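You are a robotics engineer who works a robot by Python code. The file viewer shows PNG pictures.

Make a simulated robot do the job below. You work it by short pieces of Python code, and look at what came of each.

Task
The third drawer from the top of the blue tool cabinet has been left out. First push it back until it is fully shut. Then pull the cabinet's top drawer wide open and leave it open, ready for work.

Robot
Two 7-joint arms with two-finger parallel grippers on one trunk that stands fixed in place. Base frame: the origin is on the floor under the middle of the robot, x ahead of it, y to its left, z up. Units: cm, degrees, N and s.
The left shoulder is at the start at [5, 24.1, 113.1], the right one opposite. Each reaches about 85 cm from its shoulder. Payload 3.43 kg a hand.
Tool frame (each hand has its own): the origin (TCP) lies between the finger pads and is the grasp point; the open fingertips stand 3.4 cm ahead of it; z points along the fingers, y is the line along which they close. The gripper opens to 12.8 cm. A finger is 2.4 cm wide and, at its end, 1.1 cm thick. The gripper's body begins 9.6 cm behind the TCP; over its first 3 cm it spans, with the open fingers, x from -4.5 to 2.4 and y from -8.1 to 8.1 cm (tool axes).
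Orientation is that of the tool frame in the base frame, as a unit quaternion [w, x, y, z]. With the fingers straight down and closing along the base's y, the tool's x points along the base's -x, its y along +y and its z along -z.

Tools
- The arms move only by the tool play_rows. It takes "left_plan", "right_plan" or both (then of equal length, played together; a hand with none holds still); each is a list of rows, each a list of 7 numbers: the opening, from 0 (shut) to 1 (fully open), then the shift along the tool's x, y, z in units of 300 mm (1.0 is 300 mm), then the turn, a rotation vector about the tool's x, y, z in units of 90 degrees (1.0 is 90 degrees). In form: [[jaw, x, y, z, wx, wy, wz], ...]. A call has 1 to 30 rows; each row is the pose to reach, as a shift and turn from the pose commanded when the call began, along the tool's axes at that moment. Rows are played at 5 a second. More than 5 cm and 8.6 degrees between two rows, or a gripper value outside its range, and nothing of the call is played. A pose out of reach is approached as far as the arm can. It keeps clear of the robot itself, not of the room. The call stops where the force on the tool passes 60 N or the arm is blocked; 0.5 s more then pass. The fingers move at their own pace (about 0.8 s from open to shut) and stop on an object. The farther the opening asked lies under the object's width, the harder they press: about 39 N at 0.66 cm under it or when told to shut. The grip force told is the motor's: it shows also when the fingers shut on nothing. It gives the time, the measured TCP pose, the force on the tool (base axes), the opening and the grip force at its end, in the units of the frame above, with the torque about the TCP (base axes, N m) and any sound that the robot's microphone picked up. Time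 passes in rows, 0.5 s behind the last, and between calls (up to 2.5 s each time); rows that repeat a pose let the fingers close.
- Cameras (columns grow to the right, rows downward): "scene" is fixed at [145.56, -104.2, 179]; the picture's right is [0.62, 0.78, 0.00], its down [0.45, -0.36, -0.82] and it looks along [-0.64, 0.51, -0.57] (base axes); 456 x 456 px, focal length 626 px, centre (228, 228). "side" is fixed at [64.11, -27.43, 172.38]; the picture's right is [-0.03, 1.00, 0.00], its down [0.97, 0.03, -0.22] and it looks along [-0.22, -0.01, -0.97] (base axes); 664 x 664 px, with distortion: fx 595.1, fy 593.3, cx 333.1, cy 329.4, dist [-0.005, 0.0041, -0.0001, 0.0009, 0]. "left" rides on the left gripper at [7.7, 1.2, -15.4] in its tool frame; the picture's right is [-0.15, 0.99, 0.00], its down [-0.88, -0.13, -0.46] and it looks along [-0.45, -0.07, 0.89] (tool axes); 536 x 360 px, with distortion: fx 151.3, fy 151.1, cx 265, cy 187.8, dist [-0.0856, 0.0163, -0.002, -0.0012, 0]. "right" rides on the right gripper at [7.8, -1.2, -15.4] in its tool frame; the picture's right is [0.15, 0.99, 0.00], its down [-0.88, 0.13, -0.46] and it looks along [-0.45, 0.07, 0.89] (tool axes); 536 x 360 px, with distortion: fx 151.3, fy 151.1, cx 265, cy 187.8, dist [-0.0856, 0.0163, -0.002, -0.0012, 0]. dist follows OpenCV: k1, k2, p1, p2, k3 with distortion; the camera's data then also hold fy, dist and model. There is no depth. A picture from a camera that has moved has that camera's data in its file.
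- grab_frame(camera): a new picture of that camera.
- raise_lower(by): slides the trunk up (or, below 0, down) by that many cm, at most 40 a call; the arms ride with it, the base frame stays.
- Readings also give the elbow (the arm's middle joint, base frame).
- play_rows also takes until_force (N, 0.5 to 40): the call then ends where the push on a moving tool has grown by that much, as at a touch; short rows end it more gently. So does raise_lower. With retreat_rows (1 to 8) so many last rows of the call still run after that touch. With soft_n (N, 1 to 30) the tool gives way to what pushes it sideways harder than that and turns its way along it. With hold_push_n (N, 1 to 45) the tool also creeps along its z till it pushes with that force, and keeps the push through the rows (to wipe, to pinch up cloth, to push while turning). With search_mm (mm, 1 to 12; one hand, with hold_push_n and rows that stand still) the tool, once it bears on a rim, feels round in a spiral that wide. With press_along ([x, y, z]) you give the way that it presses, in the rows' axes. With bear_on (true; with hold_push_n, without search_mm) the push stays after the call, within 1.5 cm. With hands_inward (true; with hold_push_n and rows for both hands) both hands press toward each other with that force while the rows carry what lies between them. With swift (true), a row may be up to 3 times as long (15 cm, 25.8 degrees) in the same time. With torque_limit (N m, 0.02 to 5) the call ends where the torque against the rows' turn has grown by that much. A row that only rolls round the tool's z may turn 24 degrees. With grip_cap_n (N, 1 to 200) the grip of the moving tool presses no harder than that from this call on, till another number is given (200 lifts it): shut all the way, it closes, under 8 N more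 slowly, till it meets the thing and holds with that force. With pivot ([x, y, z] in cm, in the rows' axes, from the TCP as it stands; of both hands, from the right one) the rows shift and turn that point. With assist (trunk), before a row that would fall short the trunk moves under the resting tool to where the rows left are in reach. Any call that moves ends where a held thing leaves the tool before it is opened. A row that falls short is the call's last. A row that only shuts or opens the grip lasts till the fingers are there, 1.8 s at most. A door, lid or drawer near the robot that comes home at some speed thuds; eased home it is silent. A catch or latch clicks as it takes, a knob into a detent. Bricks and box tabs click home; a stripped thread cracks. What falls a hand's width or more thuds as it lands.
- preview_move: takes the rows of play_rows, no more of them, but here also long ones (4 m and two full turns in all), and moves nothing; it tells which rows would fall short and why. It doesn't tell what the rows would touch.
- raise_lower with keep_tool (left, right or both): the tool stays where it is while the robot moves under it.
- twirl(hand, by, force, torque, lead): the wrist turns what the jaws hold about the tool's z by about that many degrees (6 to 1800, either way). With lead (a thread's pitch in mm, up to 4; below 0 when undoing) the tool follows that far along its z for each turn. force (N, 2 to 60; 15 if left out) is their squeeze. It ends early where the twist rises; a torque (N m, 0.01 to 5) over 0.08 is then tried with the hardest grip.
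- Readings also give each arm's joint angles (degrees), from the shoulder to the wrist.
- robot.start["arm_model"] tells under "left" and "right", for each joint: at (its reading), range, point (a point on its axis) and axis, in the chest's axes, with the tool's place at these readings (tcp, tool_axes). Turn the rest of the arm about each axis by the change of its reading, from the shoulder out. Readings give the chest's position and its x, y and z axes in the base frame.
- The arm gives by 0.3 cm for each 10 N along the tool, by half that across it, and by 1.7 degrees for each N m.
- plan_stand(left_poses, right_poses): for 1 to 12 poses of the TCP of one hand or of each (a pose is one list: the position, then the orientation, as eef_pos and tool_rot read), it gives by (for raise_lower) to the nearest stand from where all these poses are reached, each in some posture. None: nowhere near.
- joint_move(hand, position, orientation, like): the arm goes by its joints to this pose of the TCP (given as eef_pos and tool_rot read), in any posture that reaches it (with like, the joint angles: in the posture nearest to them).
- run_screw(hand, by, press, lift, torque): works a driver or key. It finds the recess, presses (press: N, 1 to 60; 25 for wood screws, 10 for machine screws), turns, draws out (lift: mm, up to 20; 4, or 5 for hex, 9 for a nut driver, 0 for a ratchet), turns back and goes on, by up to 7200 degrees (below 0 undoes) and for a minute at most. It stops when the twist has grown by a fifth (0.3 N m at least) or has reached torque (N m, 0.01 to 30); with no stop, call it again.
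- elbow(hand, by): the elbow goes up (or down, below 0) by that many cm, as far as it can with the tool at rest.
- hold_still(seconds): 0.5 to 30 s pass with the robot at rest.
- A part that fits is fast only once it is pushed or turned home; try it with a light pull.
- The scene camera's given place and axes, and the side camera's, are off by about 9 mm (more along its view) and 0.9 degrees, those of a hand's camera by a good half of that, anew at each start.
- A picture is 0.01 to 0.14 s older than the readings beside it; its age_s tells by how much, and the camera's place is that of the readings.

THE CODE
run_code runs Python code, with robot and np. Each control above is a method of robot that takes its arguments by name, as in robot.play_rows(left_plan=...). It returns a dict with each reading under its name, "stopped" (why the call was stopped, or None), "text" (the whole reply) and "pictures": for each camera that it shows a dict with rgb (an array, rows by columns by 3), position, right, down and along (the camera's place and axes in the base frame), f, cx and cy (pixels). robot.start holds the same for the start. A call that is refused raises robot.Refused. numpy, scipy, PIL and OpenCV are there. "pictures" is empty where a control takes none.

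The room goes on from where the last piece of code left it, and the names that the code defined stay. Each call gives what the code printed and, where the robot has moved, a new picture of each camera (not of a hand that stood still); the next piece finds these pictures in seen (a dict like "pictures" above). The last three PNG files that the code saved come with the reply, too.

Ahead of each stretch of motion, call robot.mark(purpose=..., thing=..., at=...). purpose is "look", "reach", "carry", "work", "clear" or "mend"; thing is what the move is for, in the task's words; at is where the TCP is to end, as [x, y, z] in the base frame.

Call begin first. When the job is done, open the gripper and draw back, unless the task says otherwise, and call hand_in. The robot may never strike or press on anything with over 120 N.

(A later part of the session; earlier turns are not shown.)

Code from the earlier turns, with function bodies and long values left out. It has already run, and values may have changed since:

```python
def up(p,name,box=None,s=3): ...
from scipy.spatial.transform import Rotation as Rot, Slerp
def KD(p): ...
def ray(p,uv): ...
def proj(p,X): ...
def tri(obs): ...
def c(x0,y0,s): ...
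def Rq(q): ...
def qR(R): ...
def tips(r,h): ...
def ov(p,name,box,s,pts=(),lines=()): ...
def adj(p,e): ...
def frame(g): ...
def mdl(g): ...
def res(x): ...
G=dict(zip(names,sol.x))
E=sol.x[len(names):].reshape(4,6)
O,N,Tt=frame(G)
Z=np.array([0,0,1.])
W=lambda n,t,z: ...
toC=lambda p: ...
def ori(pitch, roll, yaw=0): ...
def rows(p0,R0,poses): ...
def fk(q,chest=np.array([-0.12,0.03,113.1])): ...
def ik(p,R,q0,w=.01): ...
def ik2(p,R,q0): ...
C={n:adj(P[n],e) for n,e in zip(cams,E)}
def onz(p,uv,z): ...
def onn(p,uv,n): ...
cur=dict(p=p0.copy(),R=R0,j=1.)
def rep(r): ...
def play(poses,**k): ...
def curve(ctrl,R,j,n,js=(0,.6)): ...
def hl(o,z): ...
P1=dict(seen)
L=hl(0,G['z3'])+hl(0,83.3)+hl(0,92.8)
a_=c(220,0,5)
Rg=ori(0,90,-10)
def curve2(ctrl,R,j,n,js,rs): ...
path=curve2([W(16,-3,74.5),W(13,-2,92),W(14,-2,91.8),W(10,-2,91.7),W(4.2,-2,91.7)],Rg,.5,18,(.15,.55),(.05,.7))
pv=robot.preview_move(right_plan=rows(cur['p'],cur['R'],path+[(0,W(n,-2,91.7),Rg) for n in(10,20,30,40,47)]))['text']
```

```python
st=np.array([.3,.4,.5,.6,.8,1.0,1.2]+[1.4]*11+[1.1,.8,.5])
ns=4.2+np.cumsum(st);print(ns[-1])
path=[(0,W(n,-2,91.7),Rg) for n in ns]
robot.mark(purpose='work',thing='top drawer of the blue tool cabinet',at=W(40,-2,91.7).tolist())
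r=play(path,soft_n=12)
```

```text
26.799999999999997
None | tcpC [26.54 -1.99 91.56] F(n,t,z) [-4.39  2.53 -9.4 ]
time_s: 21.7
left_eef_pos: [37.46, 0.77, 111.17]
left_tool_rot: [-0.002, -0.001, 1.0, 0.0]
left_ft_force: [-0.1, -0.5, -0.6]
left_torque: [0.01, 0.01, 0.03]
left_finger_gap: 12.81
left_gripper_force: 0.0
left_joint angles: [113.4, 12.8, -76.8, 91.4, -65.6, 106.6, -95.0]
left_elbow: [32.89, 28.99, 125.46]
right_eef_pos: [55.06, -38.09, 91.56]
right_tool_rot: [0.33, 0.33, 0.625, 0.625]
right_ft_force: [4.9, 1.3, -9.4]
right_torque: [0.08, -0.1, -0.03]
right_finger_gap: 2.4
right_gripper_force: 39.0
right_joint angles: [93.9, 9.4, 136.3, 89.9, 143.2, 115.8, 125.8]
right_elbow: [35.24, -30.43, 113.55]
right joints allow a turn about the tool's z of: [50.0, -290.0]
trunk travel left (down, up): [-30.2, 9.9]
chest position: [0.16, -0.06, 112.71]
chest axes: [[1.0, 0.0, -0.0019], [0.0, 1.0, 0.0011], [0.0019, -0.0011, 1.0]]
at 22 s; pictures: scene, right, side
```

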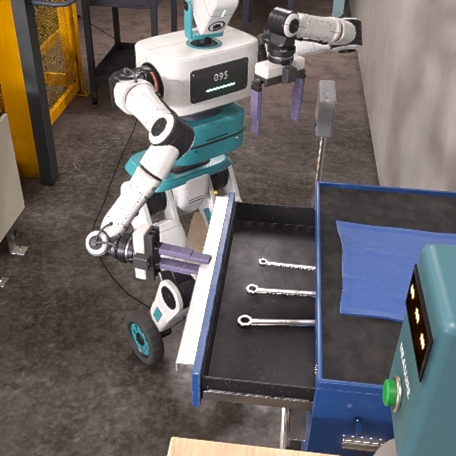

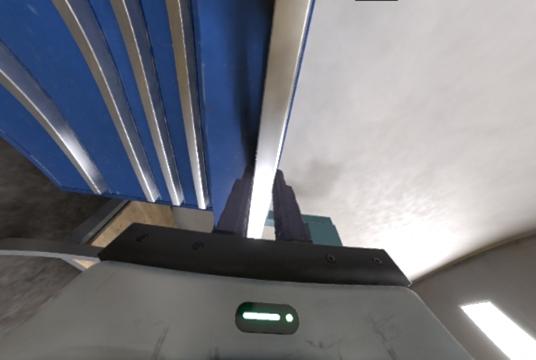

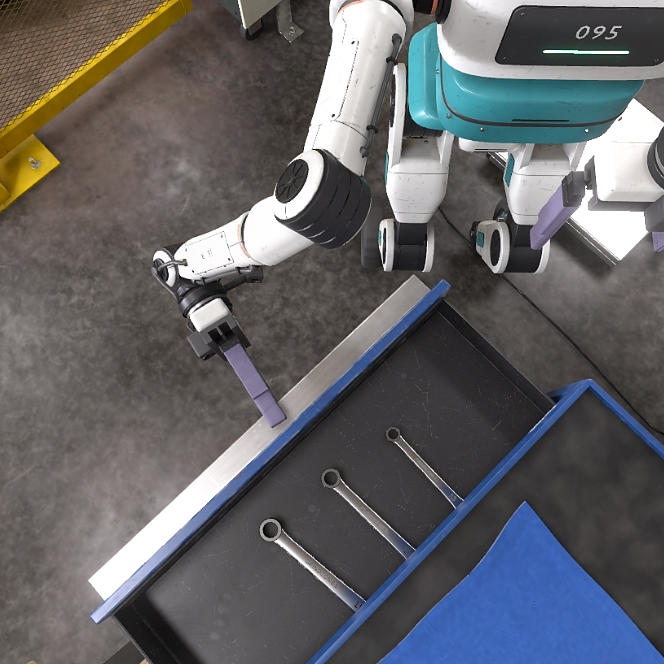

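```python
path=[(0,cur['p']+N*d-Z*.1,cur['R']) for d in np.arange(1,21.1,1)]
print(robot.preview_move(right_plan=rows(cur['p'],cur['R'],path))['text'])
q=np.array(r['right_joint angles'])
for j,p,R in path[1::2]:
    q,e=ik(p,R,q);print(toC(p),q.round(),round(e,2),toC(fk(q)[2][3]))
```

```text
every row is in reach
[28.54 -1.99 91.46] [ 97.  17. 142.  89. 133. 113. 120.] 0.01 [ 38.68 -19.43 115.12]
[30.54 -1.99 91.46] [ 98.  21. 143.  89. 128. 113. 118.] 0.0 [ 40.72 -18.56 115.61]
[32.54 -1.99 91.46] [ 99.  25. 143.  88. 124. 113. 116.] 0.0 [ 42.74 -17.86 115.96]
[34.54 -1.99 91.46] [100.  29. 144.  88. 120. 113. 115.] 0.0 [ 44.73 -17.31 116.21]
[36.54 -1.99 91.46] [101.  32. 144.  87. 116. 113. 114.] 0.0 [ 46.69 -16.9  116.37]
[38.54 -1.99 91.46] [102.  36. 144.  86. 112. 113. 113.] 0.0 [ 48.64 -16.62 116.46]
[40.54 -1.99 91.46] [102.  40. 144.  85. 109. 113. 112.] 0.0 [ 50.57 -16.45 116.49]
[42.54 -1.99 91.46] [103.  43. 144.  83. 106. 113. 112.] 0.0 [ 52.48 -16.4  116.46]
[44.54 -1.99 91.46] [104.  47. 144.  81. 103. 113. 113.] 0.0 [ 54.37 -16.46 116.38]
[46.54 -1.99 91.46] [104.  50. 144.  79. 100. 113. 113.] 0.0 [ 56.24 -16.63 116.24]
at 22 s; pictures: scene, side
```

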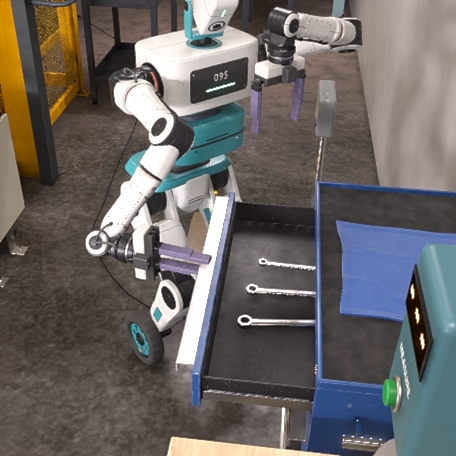

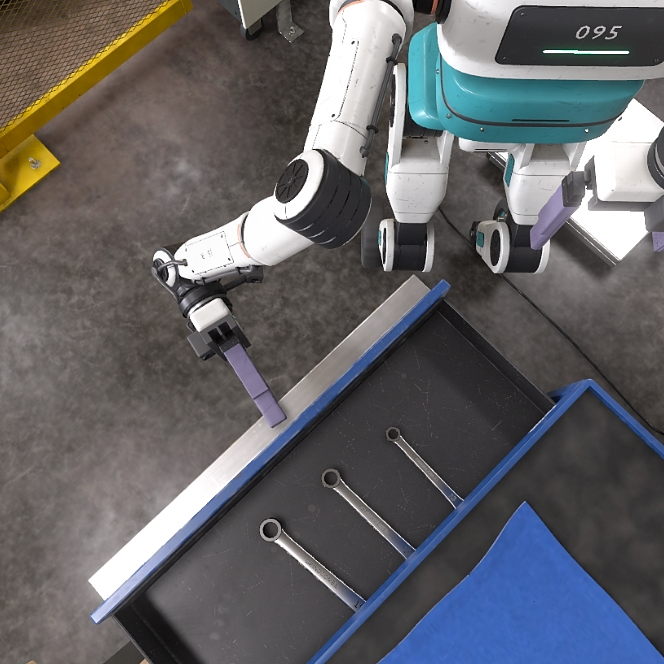

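```python
r=play(path,until_force=16,soft_n=12)
```

```text
stopped in row 17 (right hand): the force on the tool changed by as much as was asked; the commanded pose now lies on the row's line, as far along as the tool got | tcpC [41.53 -1.83 91.7 ] F(n,t,z) [-3.11  0.13 -0.7 ]
time_s: 28.8
left_eef_pos: [37.38, 0.91, 111.19]
left_tool_rot: [-0.001, -0.001, 1.0, 0.0]
left_ft_force: [-0.3, -0.1, -1.1]
left_torque: [0.04, 0.02, -0.01]
left_finger_gap: 12.81
left_gripper_force: 0.1
left_joint angles: [113.4, 12.8, -76.8, 91.5, -65.6, 106.6, -95.0]
left_elbow: [33.07, 28.93, 125.47]
right_eef_pos: [44.53, -48.76, 91.7]
right_tool_rot: [0.33, 0.33, 0.625, 0.625]
right_ft_force: [2.3, 2.1, -0.7]
right_torque: [-0.02, 0.13, -0.03]
right_finger_gap: 2.4
right_gripper_force: 38.8
right_joint angles: [102.2, 39.9, 142.0, 84.6, 109.2, 115.1, 113.0]
right_elbow: [27.77, -44.95, 115.88]
right joints allow a turn about the tool's z of: [60.0, -280.0]
trunk travel left (down, up): [-30.0, 10.1]
chest position: [-0.02, -0.04, 112.73]
chest axes: [[1.0, -0.0001, -0.0011], [0.0001, 1.0, 0.0001], [0.0011, -0.0001, 1.0]]
stopped in row 17 (right hand): the force on the tool changed by as much as was asked; the commanded pose now lies on the row's line, as far along as the tool got
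at 29 s; pictures: scene, right, side
```

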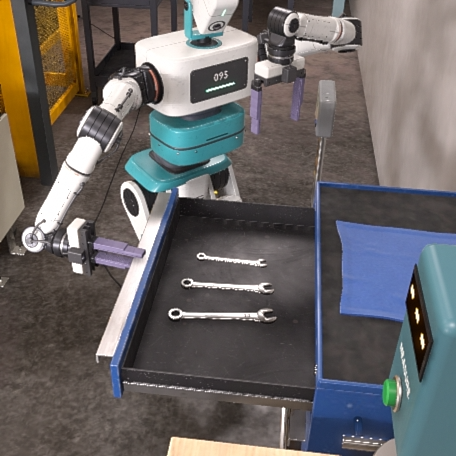

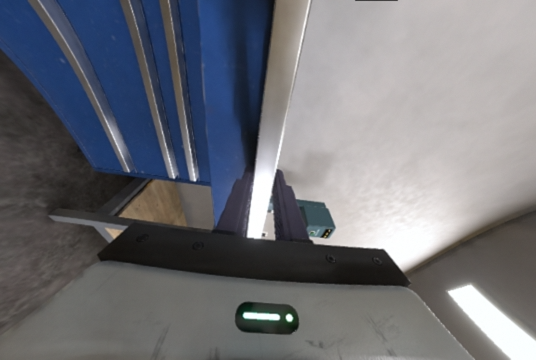

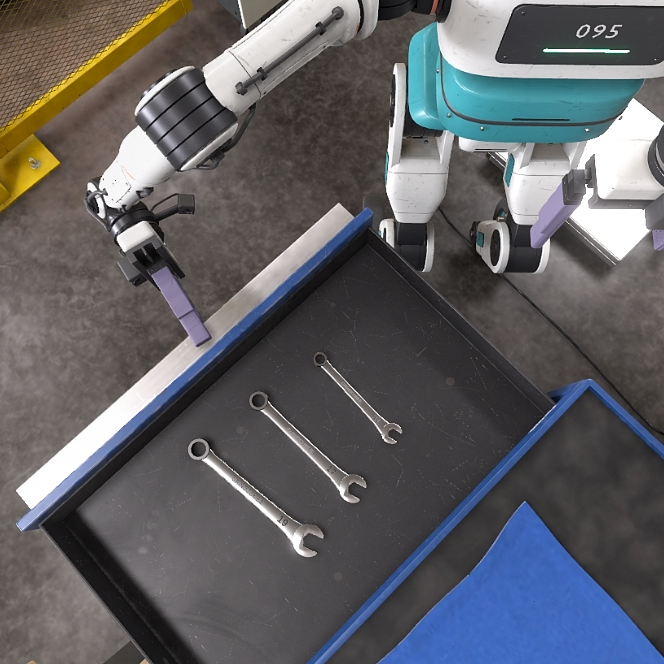

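```python
print('handle corners',toC(onz(C['side'],(339.5,203),92.6)),toC(onz(C['side'],(16.5,491),92.6)))
pa,Ra=cur['p'].copy(),cur['R']
path=[(.45,pa,Ra),(.6,pa,Ra),(.75,pa,Ra)]
for i in range(1,9):
    s=(1-np.cos(np.pi*i/8))/2
    path.append((min(1,.75+.1*i),pa+N*13*s-Tt*4*s+Z*3*s**3,Ra))
pv=robot.preview_move(right_plan=rows(pa,Ra,path))['text'];print(pv)
if pv.startswith('every'):
    robot.mark(purpose='clear',thing='top drawer handle',at=path[-1][1].tolist())
    r=play(path)
```

```text
handle corners [ 40.66 -29.08  92.6 ] [40.56 29.15 92.6 ]
every row is in reach
None | tcpC [54.59 -6.08 94.49] F(n,t,z) [ 0.78  0.07 -0.7 ]
time_s: 32.9
left_eef_pos: [37.19, 0.79, 111.29]
left_tool_rot: [0.0, -0.001, 1.0, 0.0]
left_ft_force: [0.0, 0.2, 0.7]
left_torque: [0.03, -0.03, 0.03]
left_finger_gap: 12.81
left_gripper_force: 0.1
left_joint angles: [113.5, 12.8, -76.7, 91.3, -65.5, 106.7, -95.0]
left_elbow: [33.15, 28.93, 125.38]
right_eef_pos: [32.27, -54.94, 94.49]
right_tool_rot: [0.332, 0.328, 0.625, 0.626]
right_ft_force: [-0.5, -0.6, -0.7]
right_torque: [0.0, 0.02, 0.01]
right_finger_gap: 12.8
right_gripper_force: 0.1
right_joint angles: [123.3, 61.0, 128.6, 82.5, 83.4, 115.0, 109.5]
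right_elbow: [17.29, -51.81, 119.09]
right joints allow a turn about the tool's z of: [60.0, -280.0]
trunk travel left (down, up): [-30.0, 10.1]
chest position: [-0.0, -0.1, 112.8]
chest axes: [[1.0, 0.0, 0.0], [0.0, 1.0, 0.0001], [0.0, -0.0001, 1.0]]
at 33 s; pictures: scene, right, side
```

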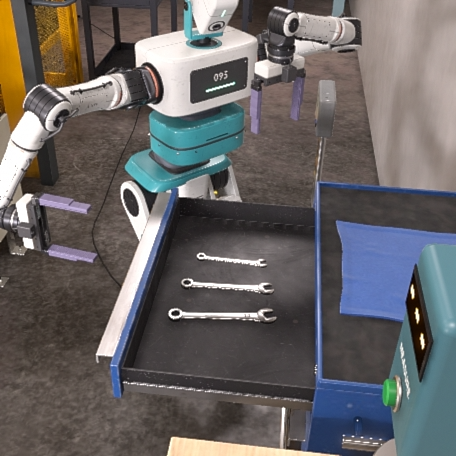

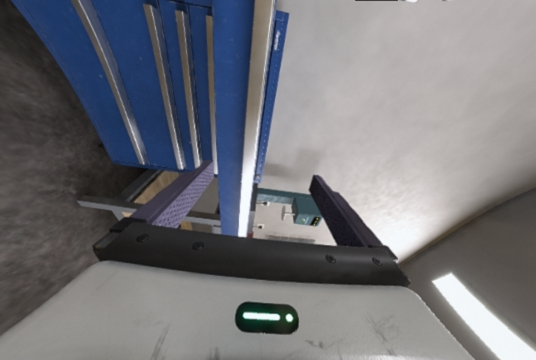

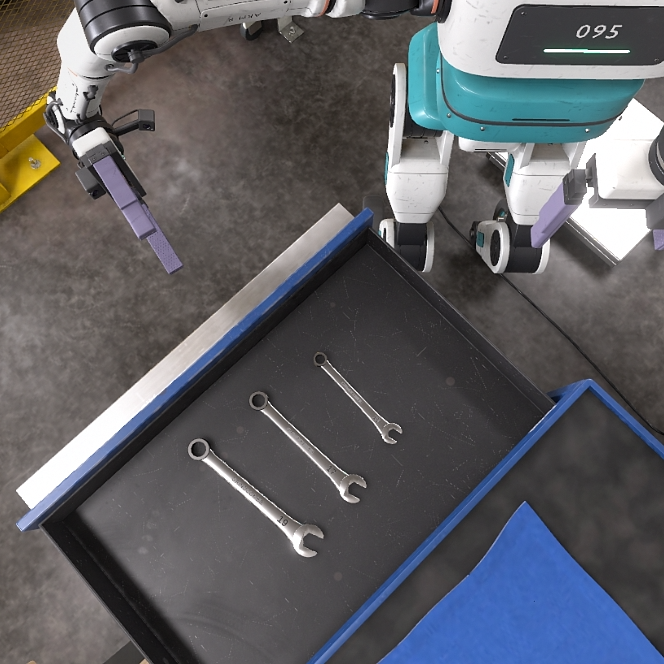

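```python
ov(adj(seen['scene'],E[0]),'c.png',(260,340,340,456),8,(),[(W(G['d'],G['L'],25),W(G['d'],G['L'],93))])
up(seen['right'],'b.png',(60,0,300,200),5)
```

```text
at 33 s; pictures: c.png, b.png
```

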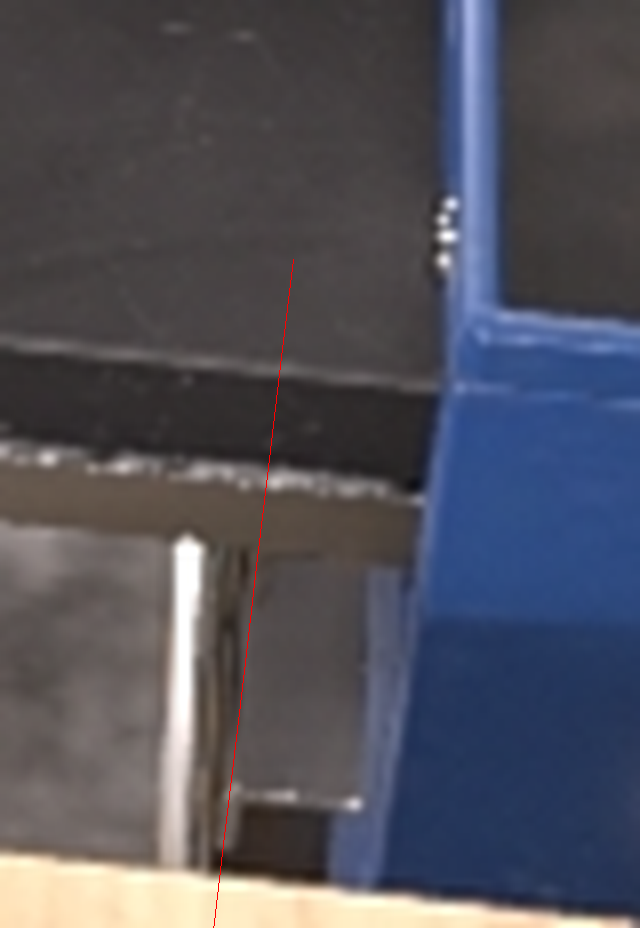

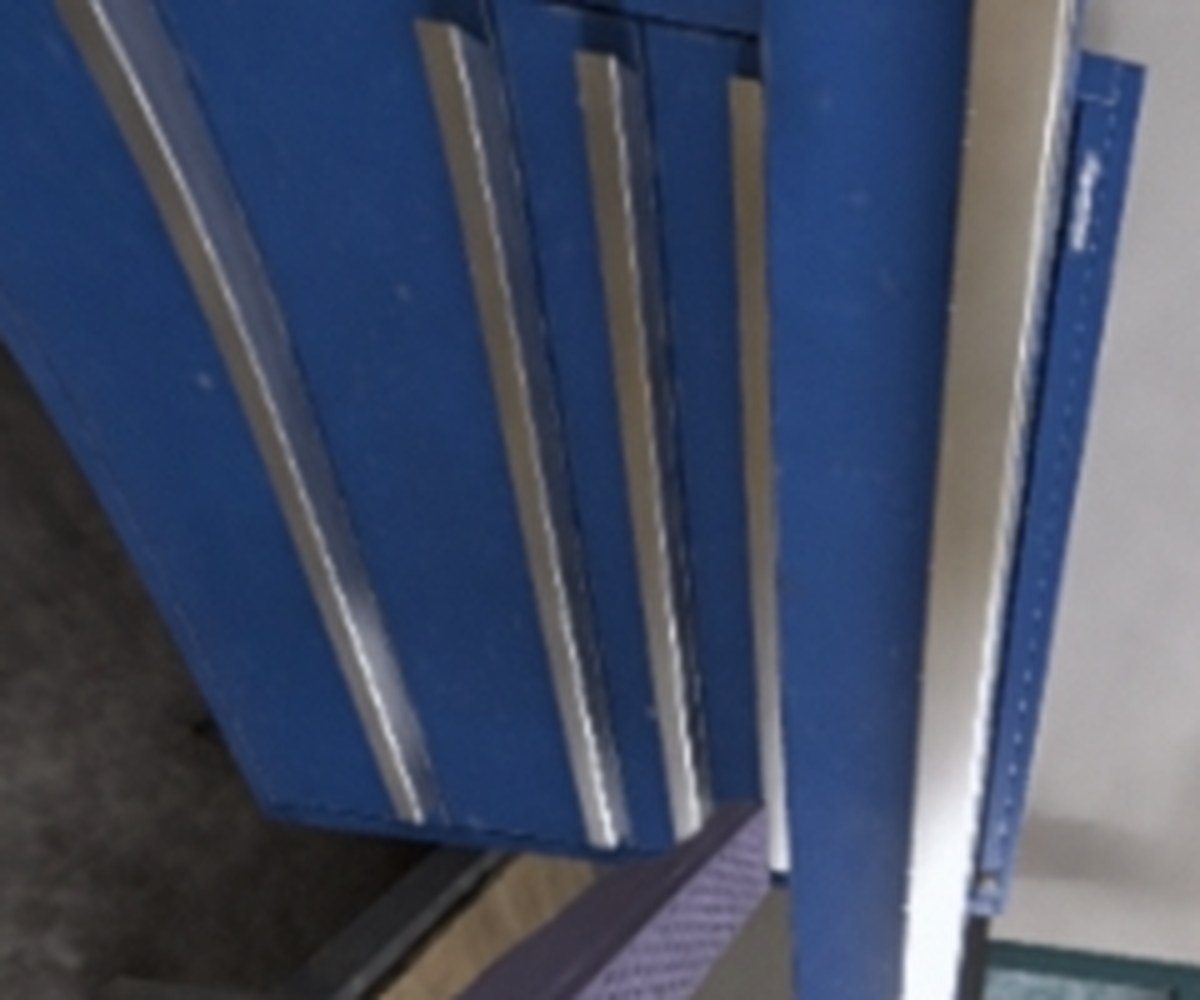

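Request:
hand_in()

```text
Handed in.
```

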